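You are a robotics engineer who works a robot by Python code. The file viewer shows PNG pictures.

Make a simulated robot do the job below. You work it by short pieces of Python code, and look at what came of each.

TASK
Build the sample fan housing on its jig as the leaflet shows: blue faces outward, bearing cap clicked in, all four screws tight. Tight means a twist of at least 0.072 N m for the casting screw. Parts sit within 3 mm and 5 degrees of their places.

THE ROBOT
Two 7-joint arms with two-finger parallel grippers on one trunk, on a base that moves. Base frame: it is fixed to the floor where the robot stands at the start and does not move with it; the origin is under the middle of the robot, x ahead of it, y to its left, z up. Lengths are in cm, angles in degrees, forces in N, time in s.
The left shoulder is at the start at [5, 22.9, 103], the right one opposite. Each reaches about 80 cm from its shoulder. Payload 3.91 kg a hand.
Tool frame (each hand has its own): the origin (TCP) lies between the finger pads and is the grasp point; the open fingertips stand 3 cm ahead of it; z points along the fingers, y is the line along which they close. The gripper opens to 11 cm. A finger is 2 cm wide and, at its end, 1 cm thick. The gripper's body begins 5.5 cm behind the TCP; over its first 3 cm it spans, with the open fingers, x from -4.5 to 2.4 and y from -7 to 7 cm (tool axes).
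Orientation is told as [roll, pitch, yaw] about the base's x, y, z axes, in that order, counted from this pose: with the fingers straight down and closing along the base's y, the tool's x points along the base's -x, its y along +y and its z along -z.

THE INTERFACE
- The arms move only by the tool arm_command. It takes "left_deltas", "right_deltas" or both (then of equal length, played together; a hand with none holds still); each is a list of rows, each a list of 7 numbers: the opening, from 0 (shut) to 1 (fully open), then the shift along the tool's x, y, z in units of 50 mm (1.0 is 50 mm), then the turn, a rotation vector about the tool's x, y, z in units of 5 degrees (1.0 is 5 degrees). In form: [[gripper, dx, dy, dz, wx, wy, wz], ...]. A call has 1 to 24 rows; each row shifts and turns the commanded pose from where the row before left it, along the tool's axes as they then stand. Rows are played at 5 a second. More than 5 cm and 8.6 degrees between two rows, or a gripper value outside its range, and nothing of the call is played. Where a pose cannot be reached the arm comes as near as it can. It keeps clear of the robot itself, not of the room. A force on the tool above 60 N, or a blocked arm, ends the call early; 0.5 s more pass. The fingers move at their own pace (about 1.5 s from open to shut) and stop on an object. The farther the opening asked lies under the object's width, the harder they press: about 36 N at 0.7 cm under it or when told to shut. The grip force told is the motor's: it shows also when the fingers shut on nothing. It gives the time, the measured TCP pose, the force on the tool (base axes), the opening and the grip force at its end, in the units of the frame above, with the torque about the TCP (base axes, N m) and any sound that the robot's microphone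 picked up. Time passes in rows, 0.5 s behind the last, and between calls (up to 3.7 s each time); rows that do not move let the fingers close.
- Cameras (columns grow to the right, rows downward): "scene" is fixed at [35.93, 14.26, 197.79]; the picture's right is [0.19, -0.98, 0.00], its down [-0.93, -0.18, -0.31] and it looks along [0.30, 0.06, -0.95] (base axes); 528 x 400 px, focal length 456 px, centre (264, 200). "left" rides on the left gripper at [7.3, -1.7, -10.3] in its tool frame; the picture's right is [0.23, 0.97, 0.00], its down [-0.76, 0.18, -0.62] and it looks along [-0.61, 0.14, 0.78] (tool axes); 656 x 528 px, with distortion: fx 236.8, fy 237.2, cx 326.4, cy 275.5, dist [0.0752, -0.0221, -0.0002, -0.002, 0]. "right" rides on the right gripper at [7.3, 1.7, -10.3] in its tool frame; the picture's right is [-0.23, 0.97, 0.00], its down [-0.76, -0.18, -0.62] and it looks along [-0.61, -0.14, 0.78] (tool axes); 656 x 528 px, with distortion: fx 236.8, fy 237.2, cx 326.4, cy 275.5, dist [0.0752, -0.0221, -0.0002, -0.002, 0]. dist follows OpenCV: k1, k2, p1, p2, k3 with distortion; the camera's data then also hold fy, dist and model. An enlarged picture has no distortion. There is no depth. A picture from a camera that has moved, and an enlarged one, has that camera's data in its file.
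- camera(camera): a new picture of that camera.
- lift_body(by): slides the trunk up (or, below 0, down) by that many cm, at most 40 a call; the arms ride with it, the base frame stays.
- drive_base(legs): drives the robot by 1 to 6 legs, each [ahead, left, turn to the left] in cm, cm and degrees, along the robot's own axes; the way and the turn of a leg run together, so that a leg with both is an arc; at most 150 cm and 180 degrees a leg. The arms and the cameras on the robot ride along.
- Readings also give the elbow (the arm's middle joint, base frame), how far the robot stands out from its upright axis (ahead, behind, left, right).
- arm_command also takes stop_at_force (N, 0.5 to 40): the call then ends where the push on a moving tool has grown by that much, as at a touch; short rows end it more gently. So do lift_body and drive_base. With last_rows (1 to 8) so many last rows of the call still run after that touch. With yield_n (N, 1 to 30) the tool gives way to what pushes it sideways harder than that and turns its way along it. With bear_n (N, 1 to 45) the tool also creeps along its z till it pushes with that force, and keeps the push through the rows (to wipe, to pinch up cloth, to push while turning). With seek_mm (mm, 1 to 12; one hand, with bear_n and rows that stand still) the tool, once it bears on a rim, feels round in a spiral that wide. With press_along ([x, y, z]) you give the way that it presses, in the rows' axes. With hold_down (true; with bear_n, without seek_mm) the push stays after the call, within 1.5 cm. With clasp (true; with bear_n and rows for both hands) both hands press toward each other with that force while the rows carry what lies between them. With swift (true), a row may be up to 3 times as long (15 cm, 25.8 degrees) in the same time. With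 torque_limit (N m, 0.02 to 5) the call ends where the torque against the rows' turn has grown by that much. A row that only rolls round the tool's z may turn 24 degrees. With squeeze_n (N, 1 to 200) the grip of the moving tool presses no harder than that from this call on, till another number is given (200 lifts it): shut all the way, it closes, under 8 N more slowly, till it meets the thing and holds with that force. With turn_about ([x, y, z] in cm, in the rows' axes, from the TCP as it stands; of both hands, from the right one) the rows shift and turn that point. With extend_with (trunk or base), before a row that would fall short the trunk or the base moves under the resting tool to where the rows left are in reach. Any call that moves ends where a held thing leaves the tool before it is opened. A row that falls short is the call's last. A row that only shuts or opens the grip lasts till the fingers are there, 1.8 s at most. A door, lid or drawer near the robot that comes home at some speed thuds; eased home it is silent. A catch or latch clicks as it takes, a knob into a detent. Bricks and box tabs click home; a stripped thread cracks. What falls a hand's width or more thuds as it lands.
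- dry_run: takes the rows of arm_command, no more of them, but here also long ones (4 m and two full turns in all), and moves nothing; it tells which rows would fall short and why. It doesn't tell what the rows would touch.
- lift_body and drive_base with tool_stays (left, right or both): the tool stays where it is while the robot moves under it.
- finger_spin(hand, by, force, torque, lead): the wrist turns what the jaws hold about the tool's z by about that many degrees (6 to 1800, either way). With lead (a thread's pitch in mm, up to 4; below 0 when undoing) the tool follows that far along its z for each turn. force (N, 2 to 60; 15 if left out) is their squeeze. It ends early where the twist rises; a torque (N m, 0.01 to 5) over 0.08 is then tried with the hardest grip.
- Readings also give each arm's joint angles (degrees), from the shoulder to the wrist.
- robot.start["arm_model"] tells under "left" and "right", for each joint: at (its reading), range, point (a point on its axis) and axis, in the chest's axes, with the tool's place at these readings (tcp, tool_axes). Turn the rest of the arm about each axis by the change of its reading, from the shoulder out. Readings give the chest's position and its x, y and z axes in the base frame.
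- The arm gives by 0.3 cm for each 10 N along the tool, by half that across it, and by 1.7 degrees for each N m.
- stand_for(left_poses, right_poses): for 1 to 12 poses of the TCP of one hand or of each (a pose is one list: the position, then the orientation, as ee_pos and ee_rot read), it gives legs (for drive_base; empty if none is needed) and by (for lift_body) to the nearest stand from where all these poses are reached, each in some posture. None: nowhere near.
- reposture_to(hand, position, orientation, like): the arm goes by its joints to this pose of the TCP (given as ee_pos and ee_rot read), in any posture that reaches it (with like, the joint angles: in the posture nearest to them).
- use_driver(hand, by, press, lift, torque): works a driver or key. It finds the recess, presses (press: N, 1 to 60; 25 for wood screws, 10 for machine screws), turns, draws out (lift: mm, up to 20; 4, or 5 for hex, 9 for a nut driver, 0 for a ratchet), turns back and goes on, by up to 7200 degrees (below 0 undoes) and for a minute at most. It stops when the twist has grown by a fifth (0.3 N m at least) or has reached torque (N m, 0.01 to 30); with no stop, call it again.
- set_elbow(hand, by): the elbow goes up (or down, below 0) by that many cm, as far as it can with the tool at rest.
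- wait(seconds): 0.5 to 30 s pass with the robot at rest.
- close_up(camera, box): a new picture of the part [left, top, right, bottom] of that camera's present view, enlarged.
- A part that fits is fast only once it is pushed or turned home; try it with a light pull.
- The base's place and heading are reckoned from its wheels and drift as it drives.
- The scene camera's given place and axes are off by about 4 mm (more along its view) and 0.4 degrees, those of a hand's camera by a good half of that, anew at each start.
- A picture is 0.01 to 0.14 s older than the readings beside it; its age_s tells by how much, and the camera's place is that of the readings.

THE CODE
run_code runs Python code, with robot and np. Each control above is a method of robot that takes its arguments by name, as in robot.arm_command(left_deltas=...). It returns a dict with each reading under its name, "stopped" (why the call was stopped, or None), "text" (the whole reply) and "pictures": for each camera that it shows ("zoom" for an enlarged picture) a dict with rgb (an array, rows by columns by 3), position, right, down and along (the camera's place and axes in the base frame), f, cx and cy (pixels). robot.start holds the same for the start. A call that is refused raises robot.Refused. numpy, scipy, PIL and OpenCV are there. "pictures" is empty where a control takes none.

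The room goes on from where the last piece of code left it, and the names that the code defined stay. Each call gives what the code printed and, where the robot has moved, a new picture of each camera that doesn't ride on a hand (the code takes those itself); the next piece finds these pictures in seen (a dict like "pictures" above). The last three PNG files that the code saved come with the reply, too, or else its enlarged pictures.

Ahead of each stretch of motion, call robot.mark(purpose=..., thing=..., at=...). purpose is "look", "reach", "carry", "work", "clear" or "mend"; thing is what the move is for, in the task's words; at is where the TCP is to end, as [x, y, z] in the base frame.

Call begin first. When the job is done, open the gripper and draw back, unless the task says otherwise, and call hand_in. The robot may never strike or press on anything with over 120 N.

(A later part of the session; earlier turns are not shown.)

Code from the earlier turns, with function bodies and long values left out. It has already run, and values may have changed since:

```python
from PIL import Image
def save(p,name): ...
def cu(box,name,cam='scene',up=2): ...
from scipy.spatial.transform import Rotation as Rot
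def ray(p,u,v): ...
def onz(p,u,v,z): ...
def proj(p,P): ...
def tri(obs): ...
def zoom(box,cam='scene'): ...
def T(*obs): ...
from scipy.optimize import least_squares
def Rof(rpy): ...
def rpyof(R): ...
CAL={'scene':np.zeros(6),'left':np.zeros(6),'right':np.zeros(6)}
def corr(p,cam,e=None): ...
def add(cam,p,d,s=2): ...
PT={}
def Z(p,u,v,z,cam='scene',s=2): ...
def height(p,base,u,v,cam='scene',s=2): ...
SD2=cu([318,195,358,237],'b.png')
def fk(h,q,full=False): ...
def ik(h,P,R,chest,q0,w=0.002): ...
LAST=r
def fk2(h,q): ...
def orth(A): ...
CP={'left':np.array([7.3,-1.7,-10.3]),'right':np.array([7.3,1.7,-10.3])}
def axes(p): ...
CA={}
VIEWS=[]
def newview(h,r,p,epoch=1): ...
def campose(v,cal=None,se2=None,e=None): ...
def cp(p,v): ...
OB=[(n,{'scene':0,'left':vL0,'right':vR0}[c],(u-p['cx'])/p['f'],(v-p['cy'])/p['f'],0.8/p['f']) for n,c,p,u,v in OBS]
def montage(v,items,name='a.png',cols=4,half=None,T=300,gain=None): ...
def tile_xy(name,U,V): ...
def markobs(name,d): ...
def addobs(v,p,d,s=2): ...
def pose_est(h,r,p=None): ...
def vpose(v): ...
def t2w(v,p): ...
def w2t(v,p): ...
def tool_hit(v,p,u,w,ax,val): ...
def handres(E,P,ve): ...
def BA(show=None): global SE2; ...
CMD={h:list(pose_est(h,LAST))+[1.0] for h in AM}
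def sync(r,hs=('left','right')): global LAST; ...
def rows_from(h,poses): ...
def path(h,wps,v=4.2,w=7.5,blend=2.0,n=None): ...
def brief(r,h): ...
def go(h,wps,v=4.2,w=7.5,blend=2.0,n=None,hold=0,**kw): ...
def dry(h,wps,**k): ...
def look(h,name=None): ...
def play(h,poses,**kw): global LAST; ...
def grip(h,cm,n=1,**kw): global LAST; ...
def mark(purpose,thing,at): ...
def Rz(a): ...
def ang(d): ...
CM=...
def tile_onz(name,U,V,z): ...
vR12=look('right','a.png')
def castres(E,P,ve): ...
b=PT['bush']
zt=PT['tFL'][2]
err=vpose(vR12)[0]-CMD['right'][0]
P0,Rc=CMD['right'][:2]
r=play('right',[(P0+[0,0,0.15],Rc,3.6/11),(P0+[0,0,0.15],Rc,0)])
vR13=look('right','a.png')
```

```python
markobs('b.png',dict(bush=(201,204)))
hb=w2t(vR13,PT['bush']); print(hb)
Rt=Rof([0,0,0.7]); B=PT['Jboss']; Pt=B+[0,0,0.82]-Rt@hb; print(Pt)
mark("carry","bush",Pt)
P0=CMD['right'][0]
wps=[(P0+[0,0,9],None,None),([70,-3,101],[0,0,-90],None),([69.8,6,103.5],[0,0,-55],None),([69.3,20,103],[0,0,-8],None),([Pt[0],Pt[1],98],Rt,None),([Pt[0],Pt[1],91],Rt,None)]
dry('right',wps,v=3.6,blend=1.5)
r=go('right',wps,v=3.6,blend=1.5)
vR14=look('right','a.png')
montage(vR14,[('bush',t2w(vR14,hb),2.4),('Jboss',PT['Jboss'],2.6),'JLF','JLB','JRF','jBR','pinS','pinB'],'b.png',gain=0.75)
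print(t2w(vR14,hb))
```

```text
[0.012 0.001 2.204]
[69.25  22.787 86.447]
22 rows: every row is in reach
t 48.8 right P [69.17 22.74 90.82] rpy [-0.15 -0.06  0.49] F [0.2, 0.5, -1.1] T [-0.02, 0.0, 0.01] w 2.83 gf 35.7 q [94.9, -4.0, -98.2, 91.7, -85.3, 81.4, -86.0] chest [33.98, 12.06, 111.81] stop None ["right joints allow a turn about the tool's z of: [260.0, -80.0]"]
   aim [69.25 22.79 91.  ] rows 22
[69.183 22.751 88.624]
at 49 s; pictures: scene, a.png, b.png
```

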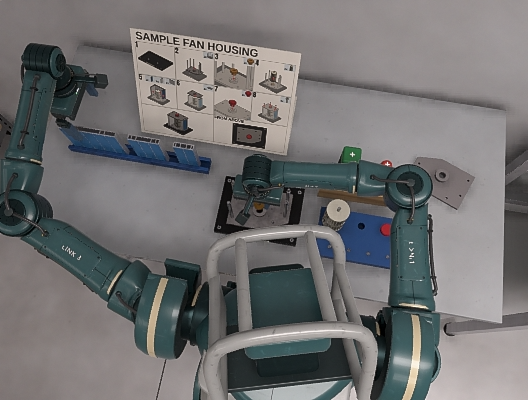

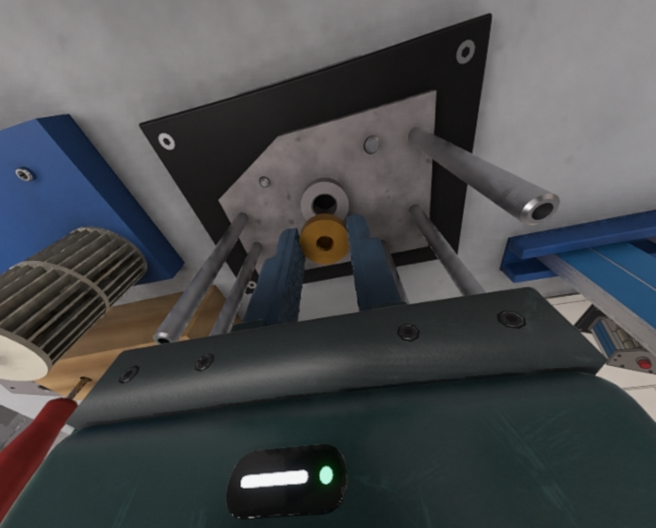

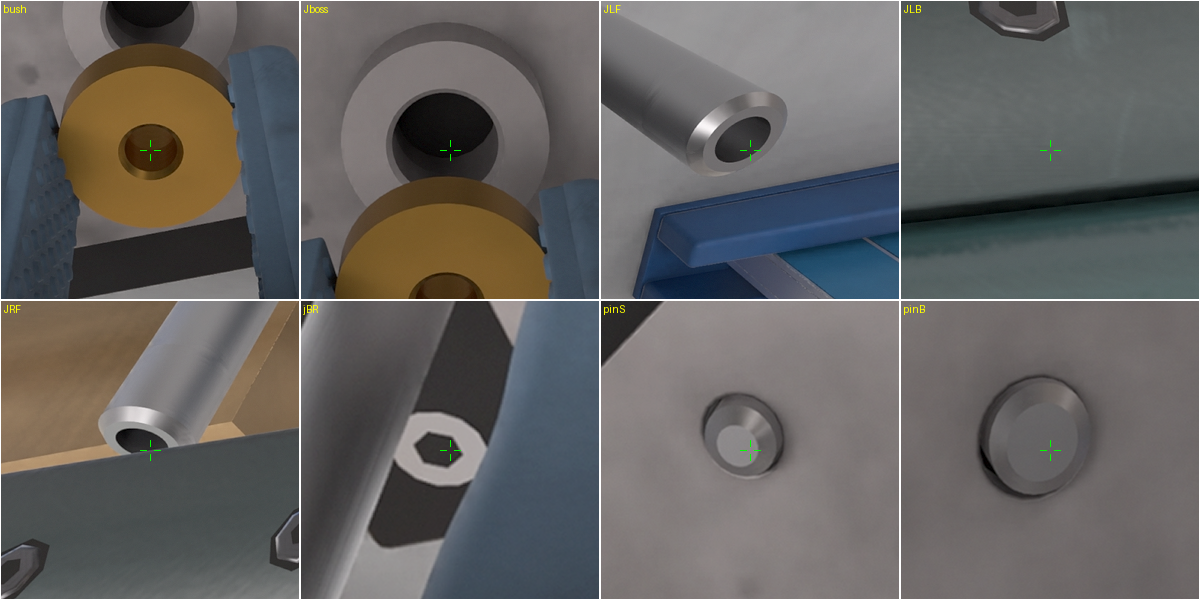

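```python
markobs('b.png',dict(Jboss=(445,143),JLF=(742.5,140),jBR=(1038-600,450),pinS=(738,446),pinB=(1042.5,442)))
BA(['Jboss','JLF'])
def pnp(v,sp=0.12,sr=0.1):
    obs=[o for o in OB if o[1]==v]
    def f(e):
        o,A=campose(v,e=e); d=(np.array([PT[x[0]] for x in obs])-o)@A
        return np.r_[e[:3]/sp,e[3:]/sr,((d[:,:2]/d[:,2:]-np.array([x[2:4] for x in obs]))/np.array([x[4] for x in obs])[:,None]).ravel()]
    s=least_squares(f,VIEWS[v]['e']); VIEWS[v]['e']=s.x; print('pnp',s.x,s.fun[6:].round(1))
pnp(vR14)
cur=t2w(vR14,hb+[0,0,2]); d=PT['Jboss']-cur; print(cur,d, tile_onz('b.png',445,143,PT['Jboss'][2]))
P0=CMD['right'][0]; dz=PT['Jboss'][2]+0.82-t2w(vR14,hb)[2]; Pe=P0+[d[0],d[1],dz]
r=go('right',[(Pe+[0,0,2.4],None,None),(Pe+[0,0,-0.1],None,None)],v=0.45,blend=0,stop_at_force=6)
vR15=look('right','a.png'); print(t2w(vR15,hb))
montage(vR15,[('bush',t2w(vR15,hb),3),'pinS','pinB'],'b.png',cols=3,T=400,gain=0.75)
```

```text
cost 48.7 n 166 {'scene': array([-0.138,  0.162, -0.393,  0.268, -0.411, -0.083]), 'left': array([-0.101, -0.113, -0.556, -0.048, -0.155, -0.251]), 'right': array([ 0.064, -0.057,  0.546, -0.125,  0.087, -0.037])} [-0.484 -0.184 -0.001] sd [0.011 0.037 0.048 0.048 0.035 0.033 0.011 0.036 0.045 0.04  0.037 0.03 ]
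outliers []
Jboss [69.217 22.776 83.398] [0.03 0.02 0.06]
JLF [66.263 29.537 94.382] [0.03 0.03 0.07]
pnp [ 0.076  0.062 -0.025  0.031  0.031 -0.038] [-0.4  1.8  0.5 -0.   0.3 -0.7  0.1 -0.6 -0.7  0.4]
[69.261 22.809 86.599] [-0.043 -0.034 -3.201] [69.173 22.796 83.398]
t 51.8 right P [69.2  22.72 86.48] rpy [-0.07 -0.1   0.39] F [0.3, -0.9, 2.3] T [0.01, 0.07, 0.03] w 2.83 gf 36.5 q [91.5, -4.8, -102.9, 90.6, -88.7, 77.0, -85.8] chest [33.97, 12.04, 111.84] stop None ["right joints allow a turn about the tool's z of: [260.0, -80.0]"]
   aim [69.21 22.75 86.52] rows 13
[69.209 22.736 84.25 ]
at 52 s; pictures: scene, a.png, b.png
```

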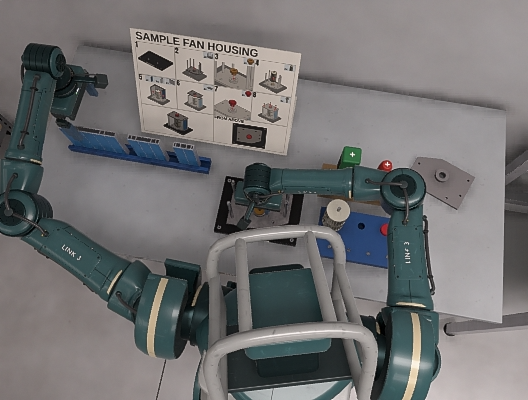

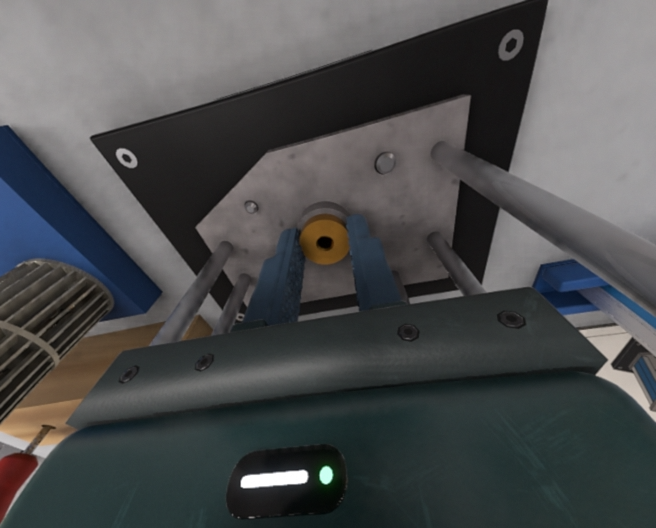

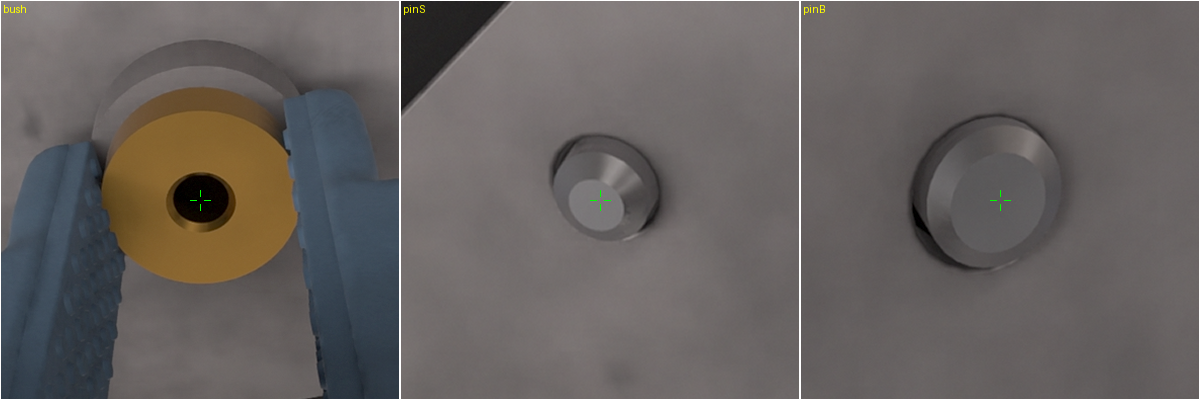

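```python
markobs('b.png',dict(pinS=(596.5,205.5),pinB=(997.5,204)))
P0=CMD['right'][0]; mark("work","bush",P0-[0,0,0.2])
r=go('right',[(P0-[0,0,0.25],None,None)],n=2)
zseat=pose_est('right',r)[0][2]
if r['right_force'][2]>5:
    mark("clear","bush",P0+[0,0,13])
    r=play('right',[(P0+[0,0,0.05],CMD['right'][1],0),(P0+[0,0,0.05],CMD['right'][1],4.2/11)])
    s=PT['shaftb']; Pg=np.array([s[0],s[1],91.6]); Rg=Rof([0,0,0.7])
    mark("reach","rotor",Pg)
    r=go('right',[(P0+[0,0,14.5],None,5.5),([69.6,13,102],None,7.6),([s[0],s[1],101],None,7.8),([s[0],s[1],97],None,7.8)],blend=1.5,hold=1)
    vR16=look('right','a.png')
    PT['Jbush']=PT['Jboss']+[0,0,0.8]
    montage(vR16,['shaft','s1','s2',('cap',PT['cap'],2.4)],'b.png'); montage(0,[('Jbush',PT['Jbush'],2.4)],'c.png',cols=1,T=400)
```

```text
t 52.3 right P [69.19 22.74 86.49] rpy [-0.04 -0.1   0.42] F [-0.8, -1.7, 7.3] T [0.01, 0.07, -0.01] w 2.83 gf 36.1 q [91.5, -4.8, -102.9, 90.6, -88.7, 76.9, -85.9] chest [33.95, 12.03, 111.84] stop None ["right joints allow a turn about the tool's z of: [260.0, -80.0]"]
   aim [69.21 22.75 86.27] rows 2
t 53.0 right P [69.27 22.71 86.35] rpy [-0.01 -0.06  0.82] F [0.2, 0.7, -0.4] T [-0.01, 0.0, -0.02] w 4.23 gf 0.1 q [91.4, -4.8, -103.0, 90.6, -88.7, 76.9, -86.3] chest [33.98, 12.05, 111.82] stop None ["right joints allow a turn about the tool's z of: [260.0, -80.0]"]
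   aim [69.21 22.75 86.57] rows 2
t 55.8 right P [70.03  3.22 96.81] rpy [ 0.11 -0.19  0.89] F [0.0, -0.2, -0.7] T [-0.02, -0.01, 0.01] w 7.66 gf 0.1 q [99.8, 33.4, -92.7, 118.9, -81.7, 88.3, -96.2] chest [33.96, 12.03, 111.85] stop None ["right joints allow a turn about the tool's z of: [270.0, -70.0]"]
   aim [70.07  3.34 97.  ] rows 13
at 56 s; pictures: scene, a.png, b.png, c.png
```

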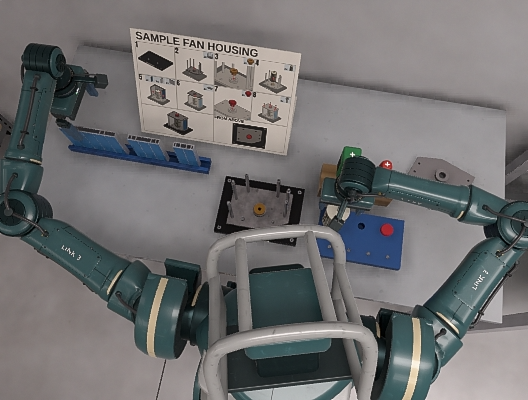

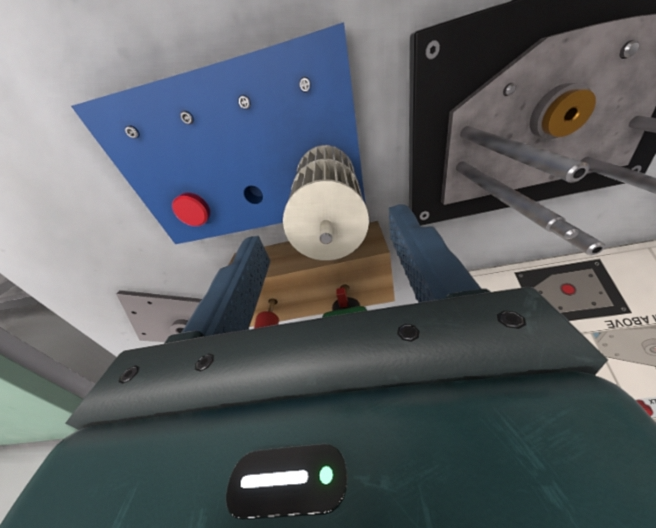

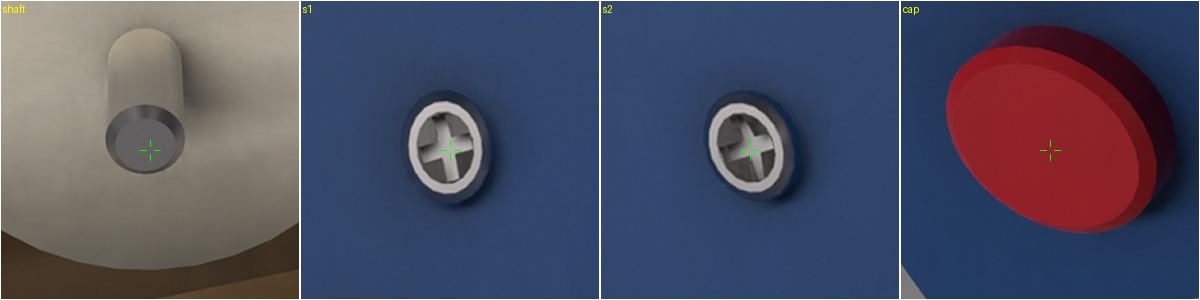

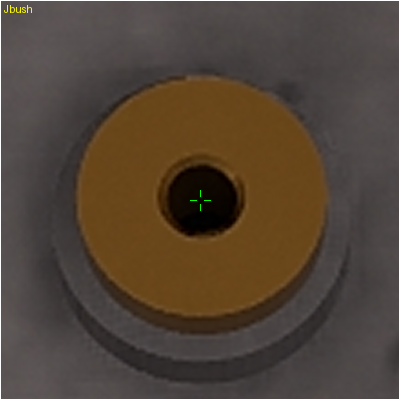

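```python
markobs('b.png',dict(shaft=(145.5,144.5),s1=(445,147),s2=(746,148),cap=(1046,147))); markobs('c.png',dict(Jbush=(202,195.5)))
montage(vR16,[('Jbush',PT['Jbush'],2.6),'JRF','jFR','jBR'],'c.png')
r=go('right',[(Pg+[0.02,0.05,0],None,7.0)],v=1.8)
r=grip('right',0,squeeze_n=20)
vR17=look('right','a.png')
montage(vR17,['shaft','shaftb','s1','s2'],'b.png')
```

```text
t 57.5 right P [69.97  3.26 91.5 ] rpy [ 0.02 -0.28  1.02] F [-0.8, 1.0, 0.2] T [-0.02, -0.03, 0.0] w 7.15 gf 0.1 q [94.1, 33.1, -97.0, 119.6, -89.6, 84.1, -95.3] chest [33.96, 12.04, 111.85] stop None ["right joints allow a turn about the tool's z of: [260.0, -70.0]"]
   aim [70.09  3.39 91.6 ] rows 6
t 58.5 right P [69.97  3.26 91.5 ] rpy [ 0.02 -0.28  0.99] F [0.2, 0.2, 0.6] T [-0.02, -0.01, -0.01] w 5.57 gf 17.2 q [94.1, 33.1, -97.0, 119.6, -89.6, 84.1, -95.2] chest [33.96, 12.04, 111.85] stop None ["right joints allow a turn about the tool's z of: [260.0, -70.0]"]
at 59 s; pictures: scene, c.png, a.png, b.png
```

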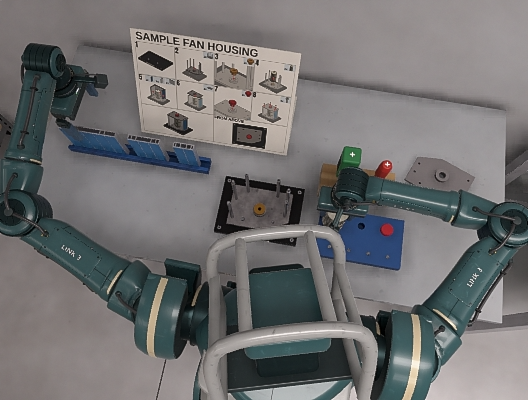

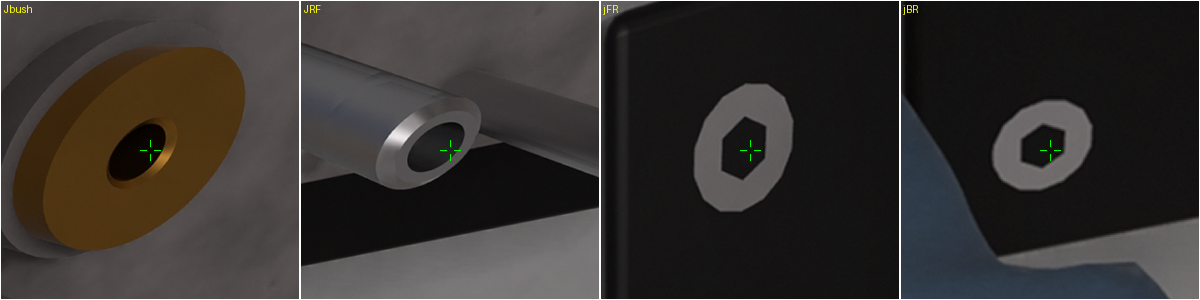

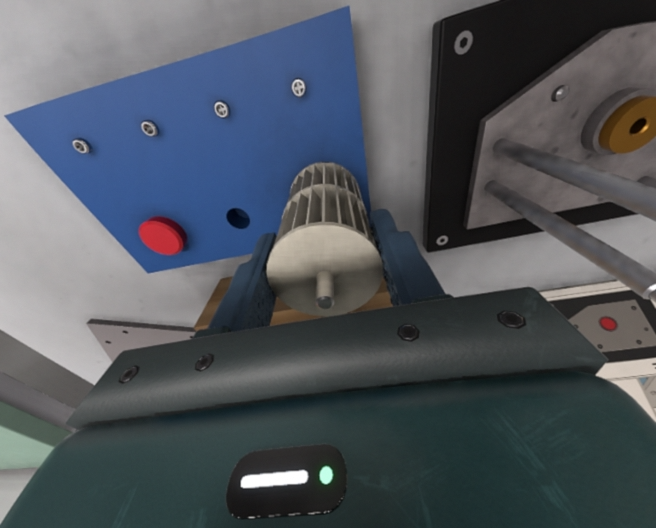

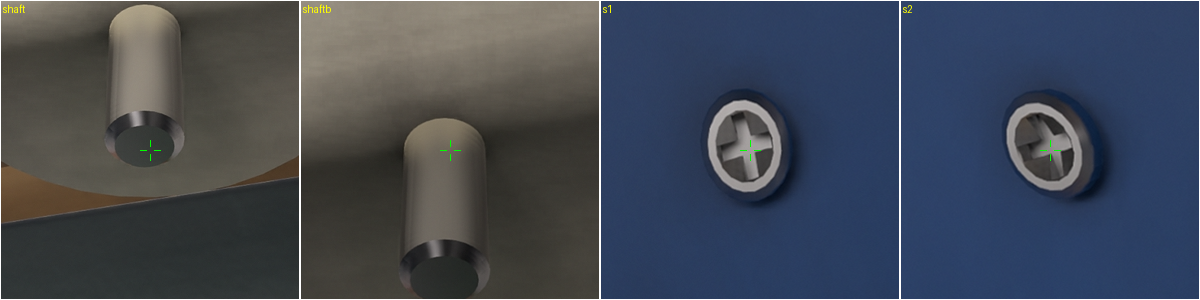

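```python
markobs('c.png',dict(Jbush=(141.5,152.5),JRF=(436,147),jFR=(743.5,148),jBR=(1042.5,145.5)))
markobs('b.png',dict(shaft=(144.5,146),s1=(744,146.5),s2=(1044,147)))
BA(['Jboss','Jbush','shaft','shaftb','tFL']); pnp(vR17)
RREF=zoom([255,145,400,320],'right')
s=PT['shaftb']; hr=w2t(vR17,[s[0],s[1],PT['tFL'][2]]); print(hr)
P17,R17=vpose(vR17); Pt=PT['Jbush']-R17@hr; print(Pt)
mark("carry","rotor",Pt); P0=CMD['right'][0]
wps=[(P0+[0,0,14],None,None),([69.9,8,109.5],None,None),([69.3,19,109.5],None,None),([Pt[0],Pt[1],106],None,None),(Pt+[0,0,3.5],None,None)]
dry('right',wps,v=3.3,blend=1.5)
r=go('right',wps,v=3.3,blend=1.5,hold=1)
vR18=look('right','a.png')
RNOW=zoom([255,145,400,320],'right')
Image.fromarray(np.hstack([RREF['rgb'],RNOW['rgb']])).save('c.png')
montage(vR18,['pinS','pinB','jFR','jFL','JLF','JLB','JRF',('shaft',t2w(vR18,w2t(vR17,PT['shaft'])))],'b.png',gain=0.8)
```

```text
cost 53.4 n 180 {'scene': array([-0.124,  0.168, -0.402,  0.274, -0.419, -0.085]), 'left': array([-0.101, -0.11 , -0.558, -0.048, -0.155, -0.255]), 'right': array([ 0.062, -0.055,  0.543, -0.134,  0.095, -0.036])} [-0.493 -0.2    0.003] sd [0.011 0.036 0.048 0.047 0.035 0.033 0.011 0.035 0.045 0.038 0.035 0.028]
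outliers []
Jboss [69.223 22.765 83.373] [0.03 0.02 0.06]
Jbush [69.279 22.755 84.171] [0.03 0.03 0.08]
shaft [70.065  3.335 94.192] [0.02 0.02 0.06]
shaftb [70.072  3.332 92.342] [0.02 0.02 0.07]
tFL [60.536  6.715 82.576] [0.05 0.04 0.07]
pnp [ 0.032  0.038  0.012  0.005 -0.001 -0.001] [ 0.  0.  0. -0.  0.  0.]
[-0.05  -0.005  8.936]
[69.185 22.756 93.107]
17 rows: every row is in reach
t 62.5 right P [69.22 22.66 96.54] rpy [-0.05 -0.29  1.  ] F [-0.6, 0.0, -1.3] T [0.0, -0.02, 0.01] w 5.55 gf 17.0 q [102.4, -3.5, -95.1, 91.6, -78.0, 83.9, -87.6] chest [33.96, 12.04, 111.84] stop None ["right joints allow a turn about the tool's z of: [280.0, -80.0]"]
   aim [69.19 22.76 96.61] rows 18
at 63 s; pictures: scene, a.png, c.png, b.png
```

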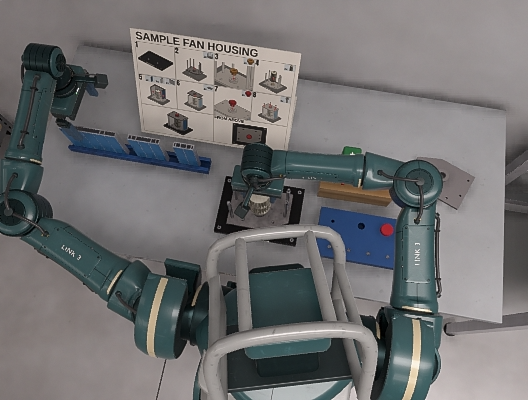

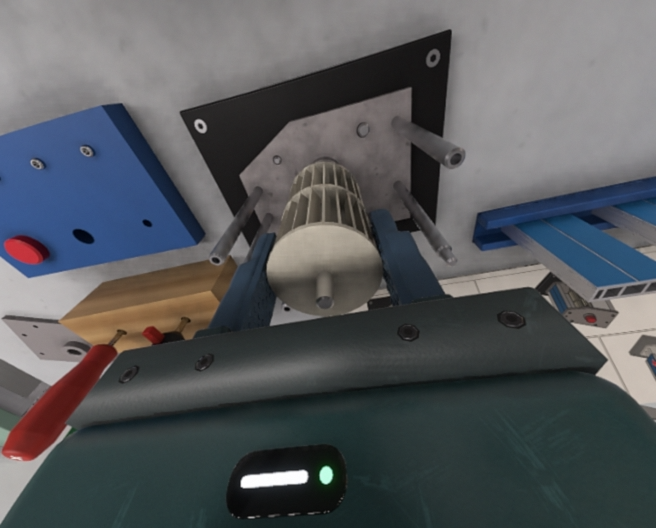

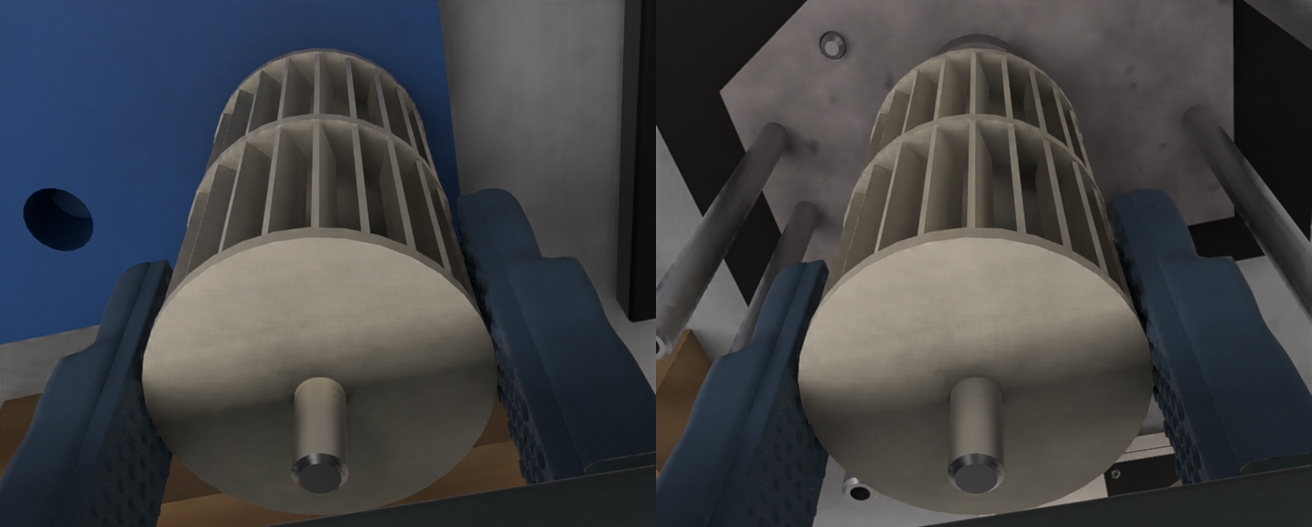

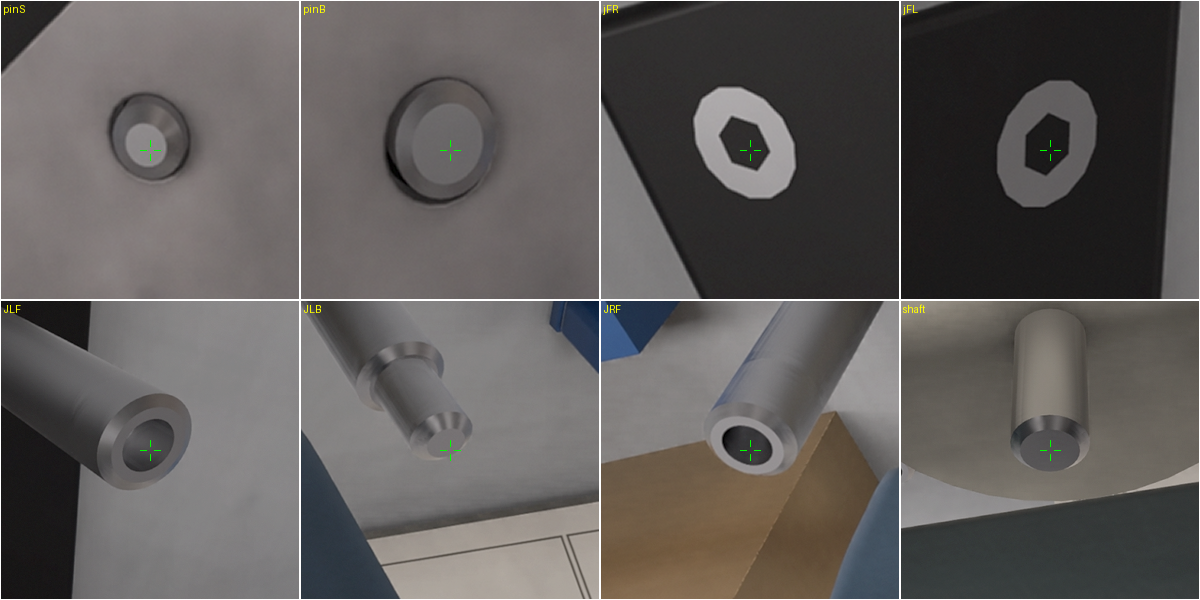

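```python
markobs('b.png',dict(pinS=(145.5,145),pinB=(447.5,144),jFR=(744.5,143),jFL=(1047,144.5),JLF=(148,445.5),JLB=(446,444),JRF=(747,445.5)))
pnp(vR18)
cur=t2w(vR18,hr); d=PT['Jbush']-cur; print(cur,d)
P0=CMD['right'][0]; Pe=P0+d
r=go('right',[(Pe+[0,0,2.6],None,None),(Pe+[0,0,-0.1],None,None)],v=0.45,blend=0,stop_at_force=5)
vR19=look('right'); print(t2w(vR19,hr))
RNOW=zoom([255,145,400,320],'right')
Image.fromarray(np.hstack([RREF['rgb'],RNOW['rgb']])).save('c.png')
```

```text
pnp [ 0.044  0.017  0.027  0.042 -0.046  0.031] [ 0.3 -0.6 -0.7  0.2  0.4  0.3 -0.2 -0.1 -0.4 -0.2  0.7  0.7 -0.2 -0.2]
[69.368 22.725 87.65 ] [-0.089  0.03  -3.479]
t 65.0 right P [69.06 22.76 93.1 ] rpy [ 0.01 -0.28  0.98] F [0.3, 0.5, 2.9] T [0.05, -0.06, 0.02] w 5.55 gf 17.3 q [99.3, -3.9, -98.2, 92.3, -81.2, 80.9, -86.6] chest [33.95, 12.04, 111.85] stop None ["right joints allow a turn about the tool's z of: [280.0, -80.0]"]
   aim [69.1  22.79 93.03] rows 11
[69.14  22.751 84.153]
at 65 s; pictures: scene, c.png
```

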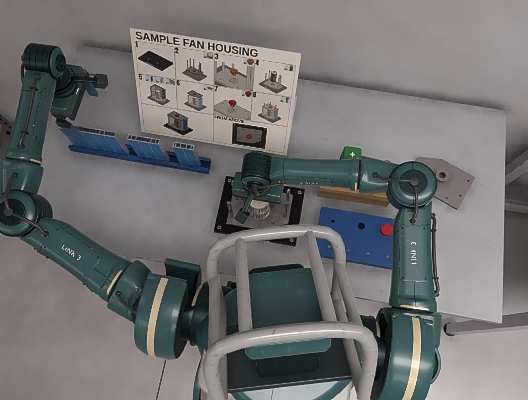

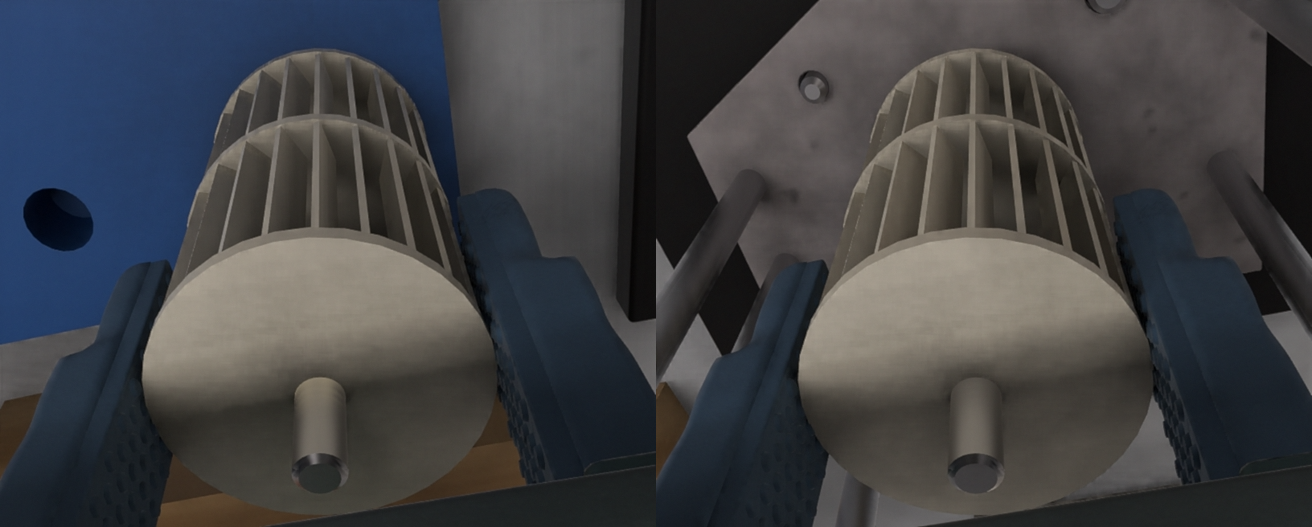

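```python
P0=CMD['right'][0]; mark("clear","rotor",P0+[0,0,10])
r=grip('right',7.4,squeeze_n=200)
tb=PT['tboss']; Rg=Rof([0,0,-90])
mark("reach","top casting",[tb[0],tb[1],90])
wps=[(P0+[0,0,10.5],None,7.4),([77,4,109],[0,0,-35],6.5),([87,-19,106],[0,0,-80],5.6),([tb[0],tb[1],98],Rg,5.4),([tb[0],tb[1],90],Rg,5.4)]
dry('right',wps+[([tb[0],tb[1],83.8],Rg,5.4),([tb[0]-2,tb[1],90],Rg,5.4),([68,-19,93],[0,0,-150],5),([66,2,102],[0,0,-205],5),([69.2,22.8,103],[0,0,-247.3],5),([69.2,22.8,98],[0,0,-247.3],5)])
r=go('right',wps,blend=2)
vR20=look('right','a.png')
PT['Jshaft']=PT['Jbush']+[0,0,11.62]
montage(0,[('Jshaft',PT['Jshaft'],3.5),'JBL','JBR','JLF'],'b.png')
montage(vR20,[('tboss',PT['tboss'],2.6),'h1','h2','h3','h4','h5','h6'],'c.png',gain=0.8)
```

```text
t 65.8 right P [68.96 22.72 92.92] rpy [ 0.04 -0.26  1.02] F [0.0, 0.4, -0.1] T [0.04, 0.0, -0.02] w 7.46 gf 0.0 q [99.1, -3.9, -98.3, 92.5, -81.4, 80.7, -86.5] chest [33.96, 12.03, 111.84] stop None ["right joints allow a turn about the tool's z of: [280.0, -80.0]"]
46 rows: every row is in reach
t 70.4 right P [ 88.74 -24.36  89.57] rpy [ -0.1    0.17 -90.07] F [0.3, 0.1, -0.7] T [0.02, -0.02, 0.0] w 5.31 gf 0.0 q [95.1, 48.9, -104.8, 71.3, -83.1, 80.8, -69.1] chest [33.96, 12.04, 111.82] stop None ["right joints allow a turn about the tool's z of: [240.0, -100.0]"]
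   aim [ 88.93 -24.18  90.  ] rows 21
at 70 s; pictures: scene, a.png, b.png, c.png
```

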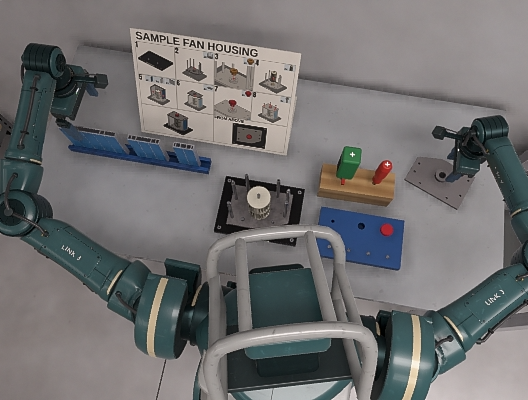

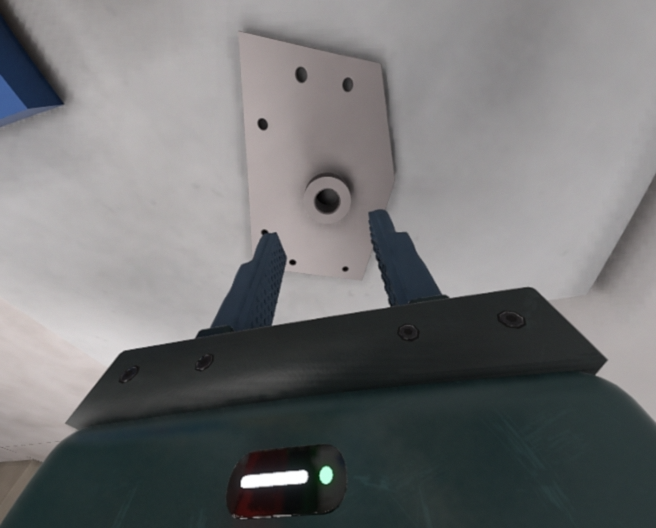

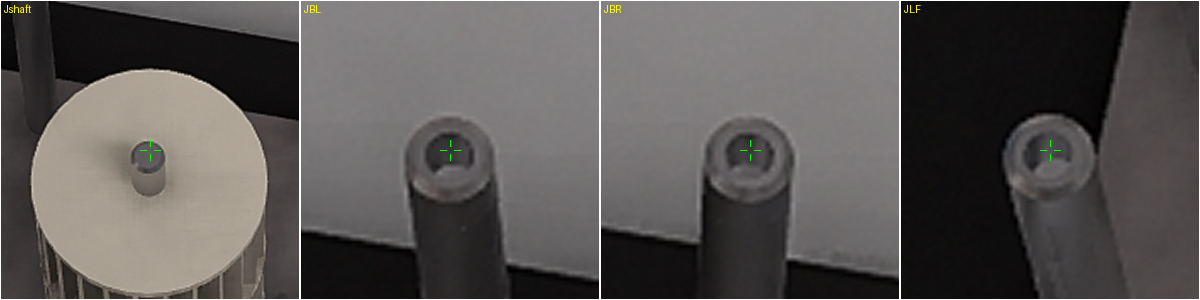

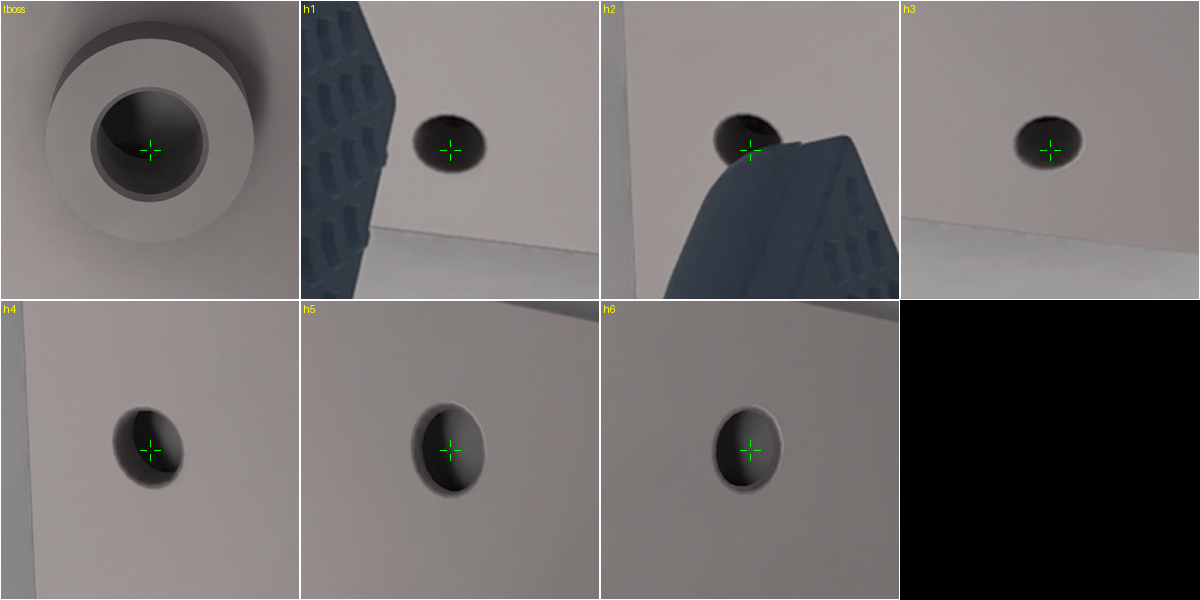

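```python
markobs('c.png',dict(tboss=(149.5,145.5),h1=(449.5,144),h3=(1049.5,143.5),h4=(148,448),h5=(448.5,449.5),h6=(747.5,448.5)))
BA(['tboss','h1','wLa','wLb','wMa','wMb','wSa','wSb','JBL','JBR'])
CMD['right'][:2]=VIEWS[vR20]['P'],VIEWS[vR20]['R']
print(pose_est('left',LAST)[0],rpyof(pose_est('left',LAST)[1]))
CMD['left'][:2]=pose_est('left',LAST)
a,b=PT['wLa'],PT['wLb']; yw=ang(a-b); Rg=Rof([0,0,yw]); Pg=(a+b)/2-3.0*(a-b)/np.linalg.norm(a-b)-[0,0,0.5]; print(Pg,yw)
mark("reach","long wall",Pg)
r=go('left',[(Pg+[0,0,4.5],Rg,4.0),(Pg,Rg,3.0)],v=1.8,hold=1)
vL3=look('left','a.png')
montage(vL3,['wLb','wMa','wMb','wLa'],'b.png',gain=0.8)
```

```text
cost 57.1 n 193 {'scene': array([-0.112,  0.163, -0.406,  0.272, -0.428, -0.082]), 'left': array([-0.102, -0.098, -0.565, -0.037, -0.148, -0.257]), 'right': array([ 0.059, -0.045,  0.536, -0.131,  0.111, -0.038])} [-0.493 -0.212  0.01 ] sd [0.011 0.037 0.045 0.047 0.034 0.031 0.01  0.036 0.043 0.037 0.033 0.027]
outliers []
tboss [ 88.93  -24.161  81.779] [0.03 0.03 0.06]
h1 [ 84.261 -29.59   80.802] [0.03 0.03 0.06]
wLa [79.145 74.033 92.31 ] [0.04 0.06 0.08]
wLb [79.23  66.012 92.309] [0.03 0.04 0.08]
wMa [79.341 57.603 92.313] [0.03 0.03 0.08]
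wMb [79.441 52.378 92.311] [0.04 0.04 0.08]
wSa [79.492 45.88  92.311] [0.05 0.04 0.08]
wSb [79.556 43.038 92.311] [0.05 0.04 0.08]
JBL [74.097 26.821 94.371] [0.03 0.02 0.06]
JBR [74.184 18.822 94.368] [0.03 0.02 0.06]
[ 79.31  66.88 103.48] [ 0.186  0.02  90.507]
[79.219 67.023 91.81 ] 90.60568663808299
t 72.7 left P [79.09 66.95 91.74] rpy [-0.17 -0.13 90.56] F [-0.1, 0.6, 0.3] T [-0.01, -0.03, -0.01] w 3.0 gf 0.1 q [102.2, 75.0, -108.2, 74.1, 94.6, -84.6, 89.4] chest [33.96, 12.04, 111.82] stop None ["left joints allow a turn about the tool's z of: [260.0, -80.0]"]
   aim [79.22 67.02 91.81] rows 10
at 73 s; pictures: scene, a.png, b.png
```

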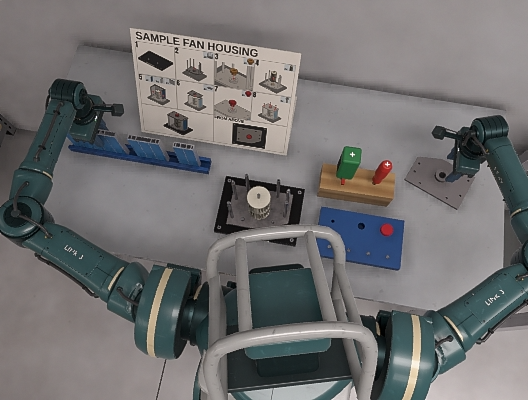

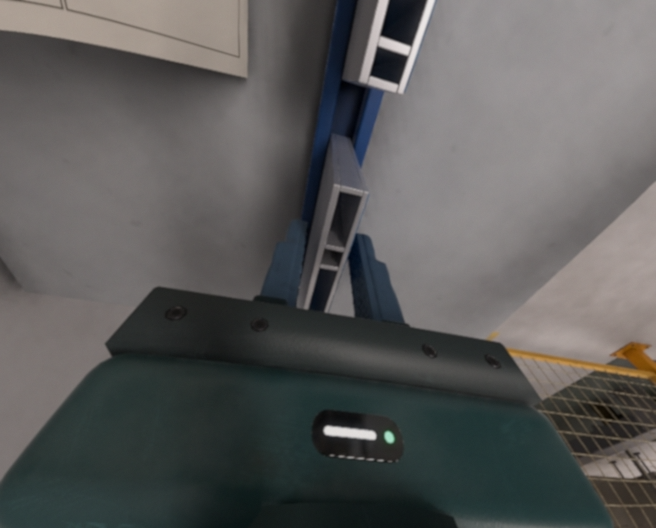

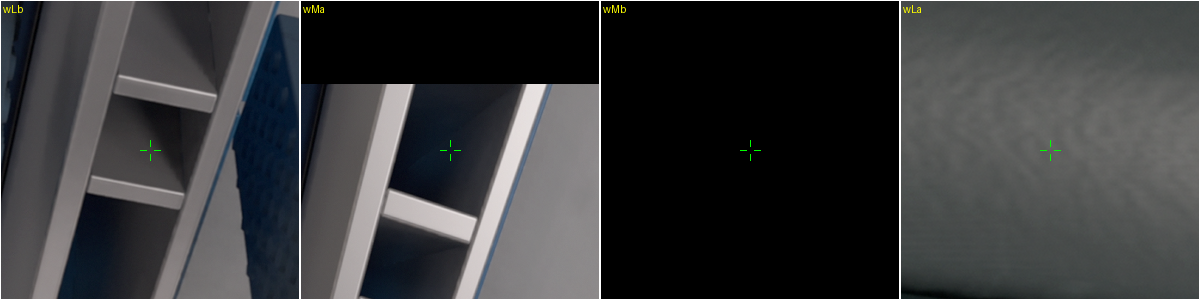

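```python
markobs('b.png',dict(wLb=(150,145.5)))
P0,Rc=CMD['left'][:2]
r=play('left',[(P0+[0.08,0,0],Rc,2.4/11),(P0+[0.08,0,0],Rc,0)],squeeze_n=28)
vL4=look('left')
def wallmodel(half,cell,H=11.9,t=0.75):
    # wall frame: x along the wall toward the camera's end, y across, z down, origin in the middle of the top
    return dict(cellN=(cell,0,0),tA=(half,-t,0),tB=(half,t,0),bA=(half,-t,H),bB=(half,t,H),cellF=(-cell,0,0),botN=(cell,0,H),botF=(-cell,0,H))
WM={k:np.array(v,float) for k,v in wallmodel(7.6,4).items()}
Wp=w2t(vL4,(a+b)/2); WR=vpose(vL4)[1].T@Rg; print(Wp,Rot.from_matrix(WR).as_rotvec(degrees=True))
def wpt(v,n): return t2w(v,Wp+WR@(WM[n] if isinstance(n,str) else np.array(n,float)))
def wallpic(v,name):
    montage(v,[('cellN',wpt(v,'cellN'),1.5),('top',(wpt(v,'tA')+wpt(v,'tB'))/2,1.5),('bot',(wpt(v,'bA')+wpt(v,'bB'))/2,1.5)],name,cols=3,T=400,gain=0.7)
wallpic(vL4,'b.png')
```

```text
t 74.1 left P [79.19 67.01 91.78] rpy [-0.08 -0.15 90.59] F [-0.5, 0.3, -0.5] T [0.01, -0.02, 0.04] w 1.58 gf 29.0 q [102.2, 74.8, -108.1, 73.7, 94.6, -84.8, 89.3] chest [33.96, 12.04, 111.82] stop None ["left joints allow a turn about the tool's z of: [260.0, -80.0]"]
   aim [79.3  67.02 91.81] rows 2
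[-3.024 -0.018 -0.511] [-0.072  0.189  0.04 ]
at 74 s; pictures: scene, b.png
```

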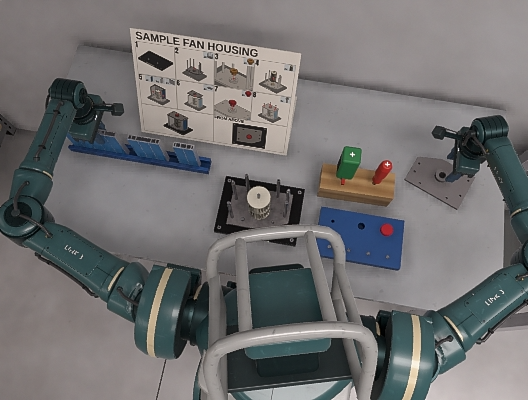

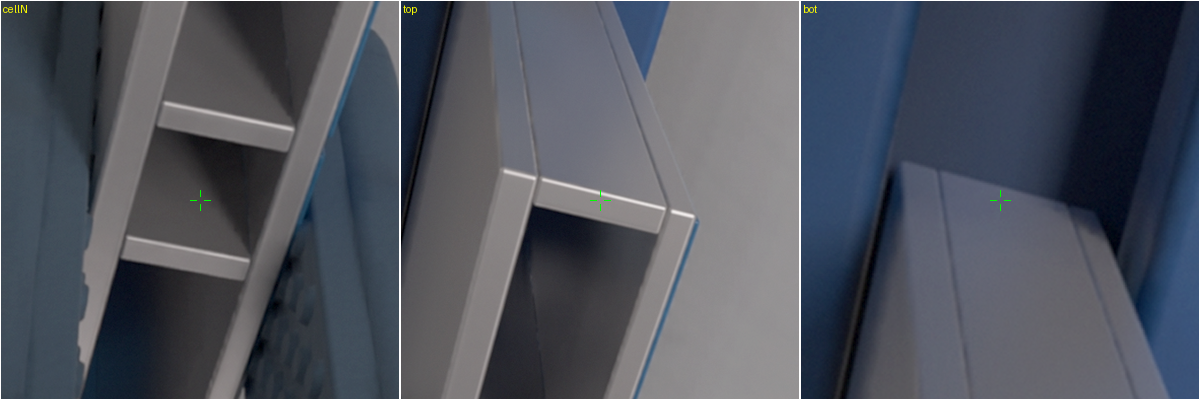

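```python
def fitwall(name,obs,h='left'):
    global Wp,WR
    xy={n:tile_xy(name,*uv) for n,uv in obs.items()}
    o=CP[h]+CA[h]@CAL[h][:3]; A=CA[h]@Rot.from_rotvec(np.radians(CAL[h][3:])).as_matrix()
    def f(x):
        R=Rot.from_rotvec(np.radians(x[3:6])).as_matrix()@WR; res=[x/np.array([.2,.1,.04,.3,.5,.15,.05,.03,.05])]
        for n,(v,a_,b_,s_) in xy.items():
            m=WM[n].copy()
            if n[0] in 'tb': m[0]+=x[6]; m[1]+=np.sign(m[1])*x[7]
            if m[2]>1: m[2]+=x[8]
            d=(Wp+x[:3]+R@m-o)@A; res.append((d[:2]/d[2]-[a_,b_])/s_)
        return np.concatenate(res)
    s=least_squares(f,np.zeros(9)); x=s.x; print('wall fit',x,s.fun[9:].round(1))
    Wp=Wp+x[:3]; WR=Rot.from_rotvec(np.radians(x[3:6])).as_matrix()@WR; print(Wp,Rot.from_matrix(WR).as_rotvec(degrees=True))
fitwall('b.png',dict(cellN=(204,197),tA=(502,169),tB=(694,215),bA=(902,161),bB=(1096,210)))
def walltarget(near,far):
    c=(PT[near]+PT[far])/2; c[2]=PT['Jboss'][2]-1+11.9
    Rw=Rof([0,0,ang(PT[far]-PT[near])]); R=Rw@WR.T; return c-R@Wp,R
Pt,Rt=walltarget('JBL','JBR'); print(Pt,rpyof(Rt))
mark("carry","long wall",Pt); P0=CMD['left'][0]
wps=[(P0+[0,0,9],None,None),([78.5,64.5,107.5],[0,0,85],None),([76.5,47,110],[0,0,0],None),([74.3,29,110],[0,0,-82],None),(Pt+[0,0,15],Rt,None),(Pt+[0,0,12.8],Rt,None)]
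dry('left',wps+[(Pt,Rt,None)],v=3.6,w=8,blend=1.2)
r=go('left',wps,v=3.6,w=8.2,blend=1.2,hold=1)
vL5=look('left','a.png'); wallpic(vL5,'b.png')
montage(vL5,['JLF','JLB','JRF','JRB','jBL','pinB','JBL','JBR'],'c.png',gain=0.8)
print(wpt(vL5,'botN'),wpt(vL5,'botF'))
```

```text
wall fit [ 0.047  0.017 -0.005  0.055  0.152 -0.274  0.014 -0.003  0.004] [-1.8 -0.6  0.8  0.3  0.9  0.2  0.2 -0.8 -0.3  0.9]
[-2.977 -0.    -0.516] [-0.017  0.341 -0.235]
[74.121 25.795 93.736] [ -0.016  -0.341 -89.613]
33 rows: every row is in reach
t 80.9 left P [ 73.92  25.97 106.42] rpy [ -0.02  -0.38 -89.31] F [0.4, 0.0, -3.6] T [0.09, 0.01, -0.02] w 1.58 gf 28.8 q [111.1, 40.7, -89.7, 109.9, 110.1, -97.3, -18.2] chest [34.03, 12.19, 111.79] stop None ["left joints allow a turn about the tool's z of: [150.0, -210.0]"]
   aim [ 74.12  25.8  106.54] rows 30
[73.901 26.951 95.068] [74.024 18.952 95.076]
at 81 s; pictures: scene, a.png, b.png, c.png
```

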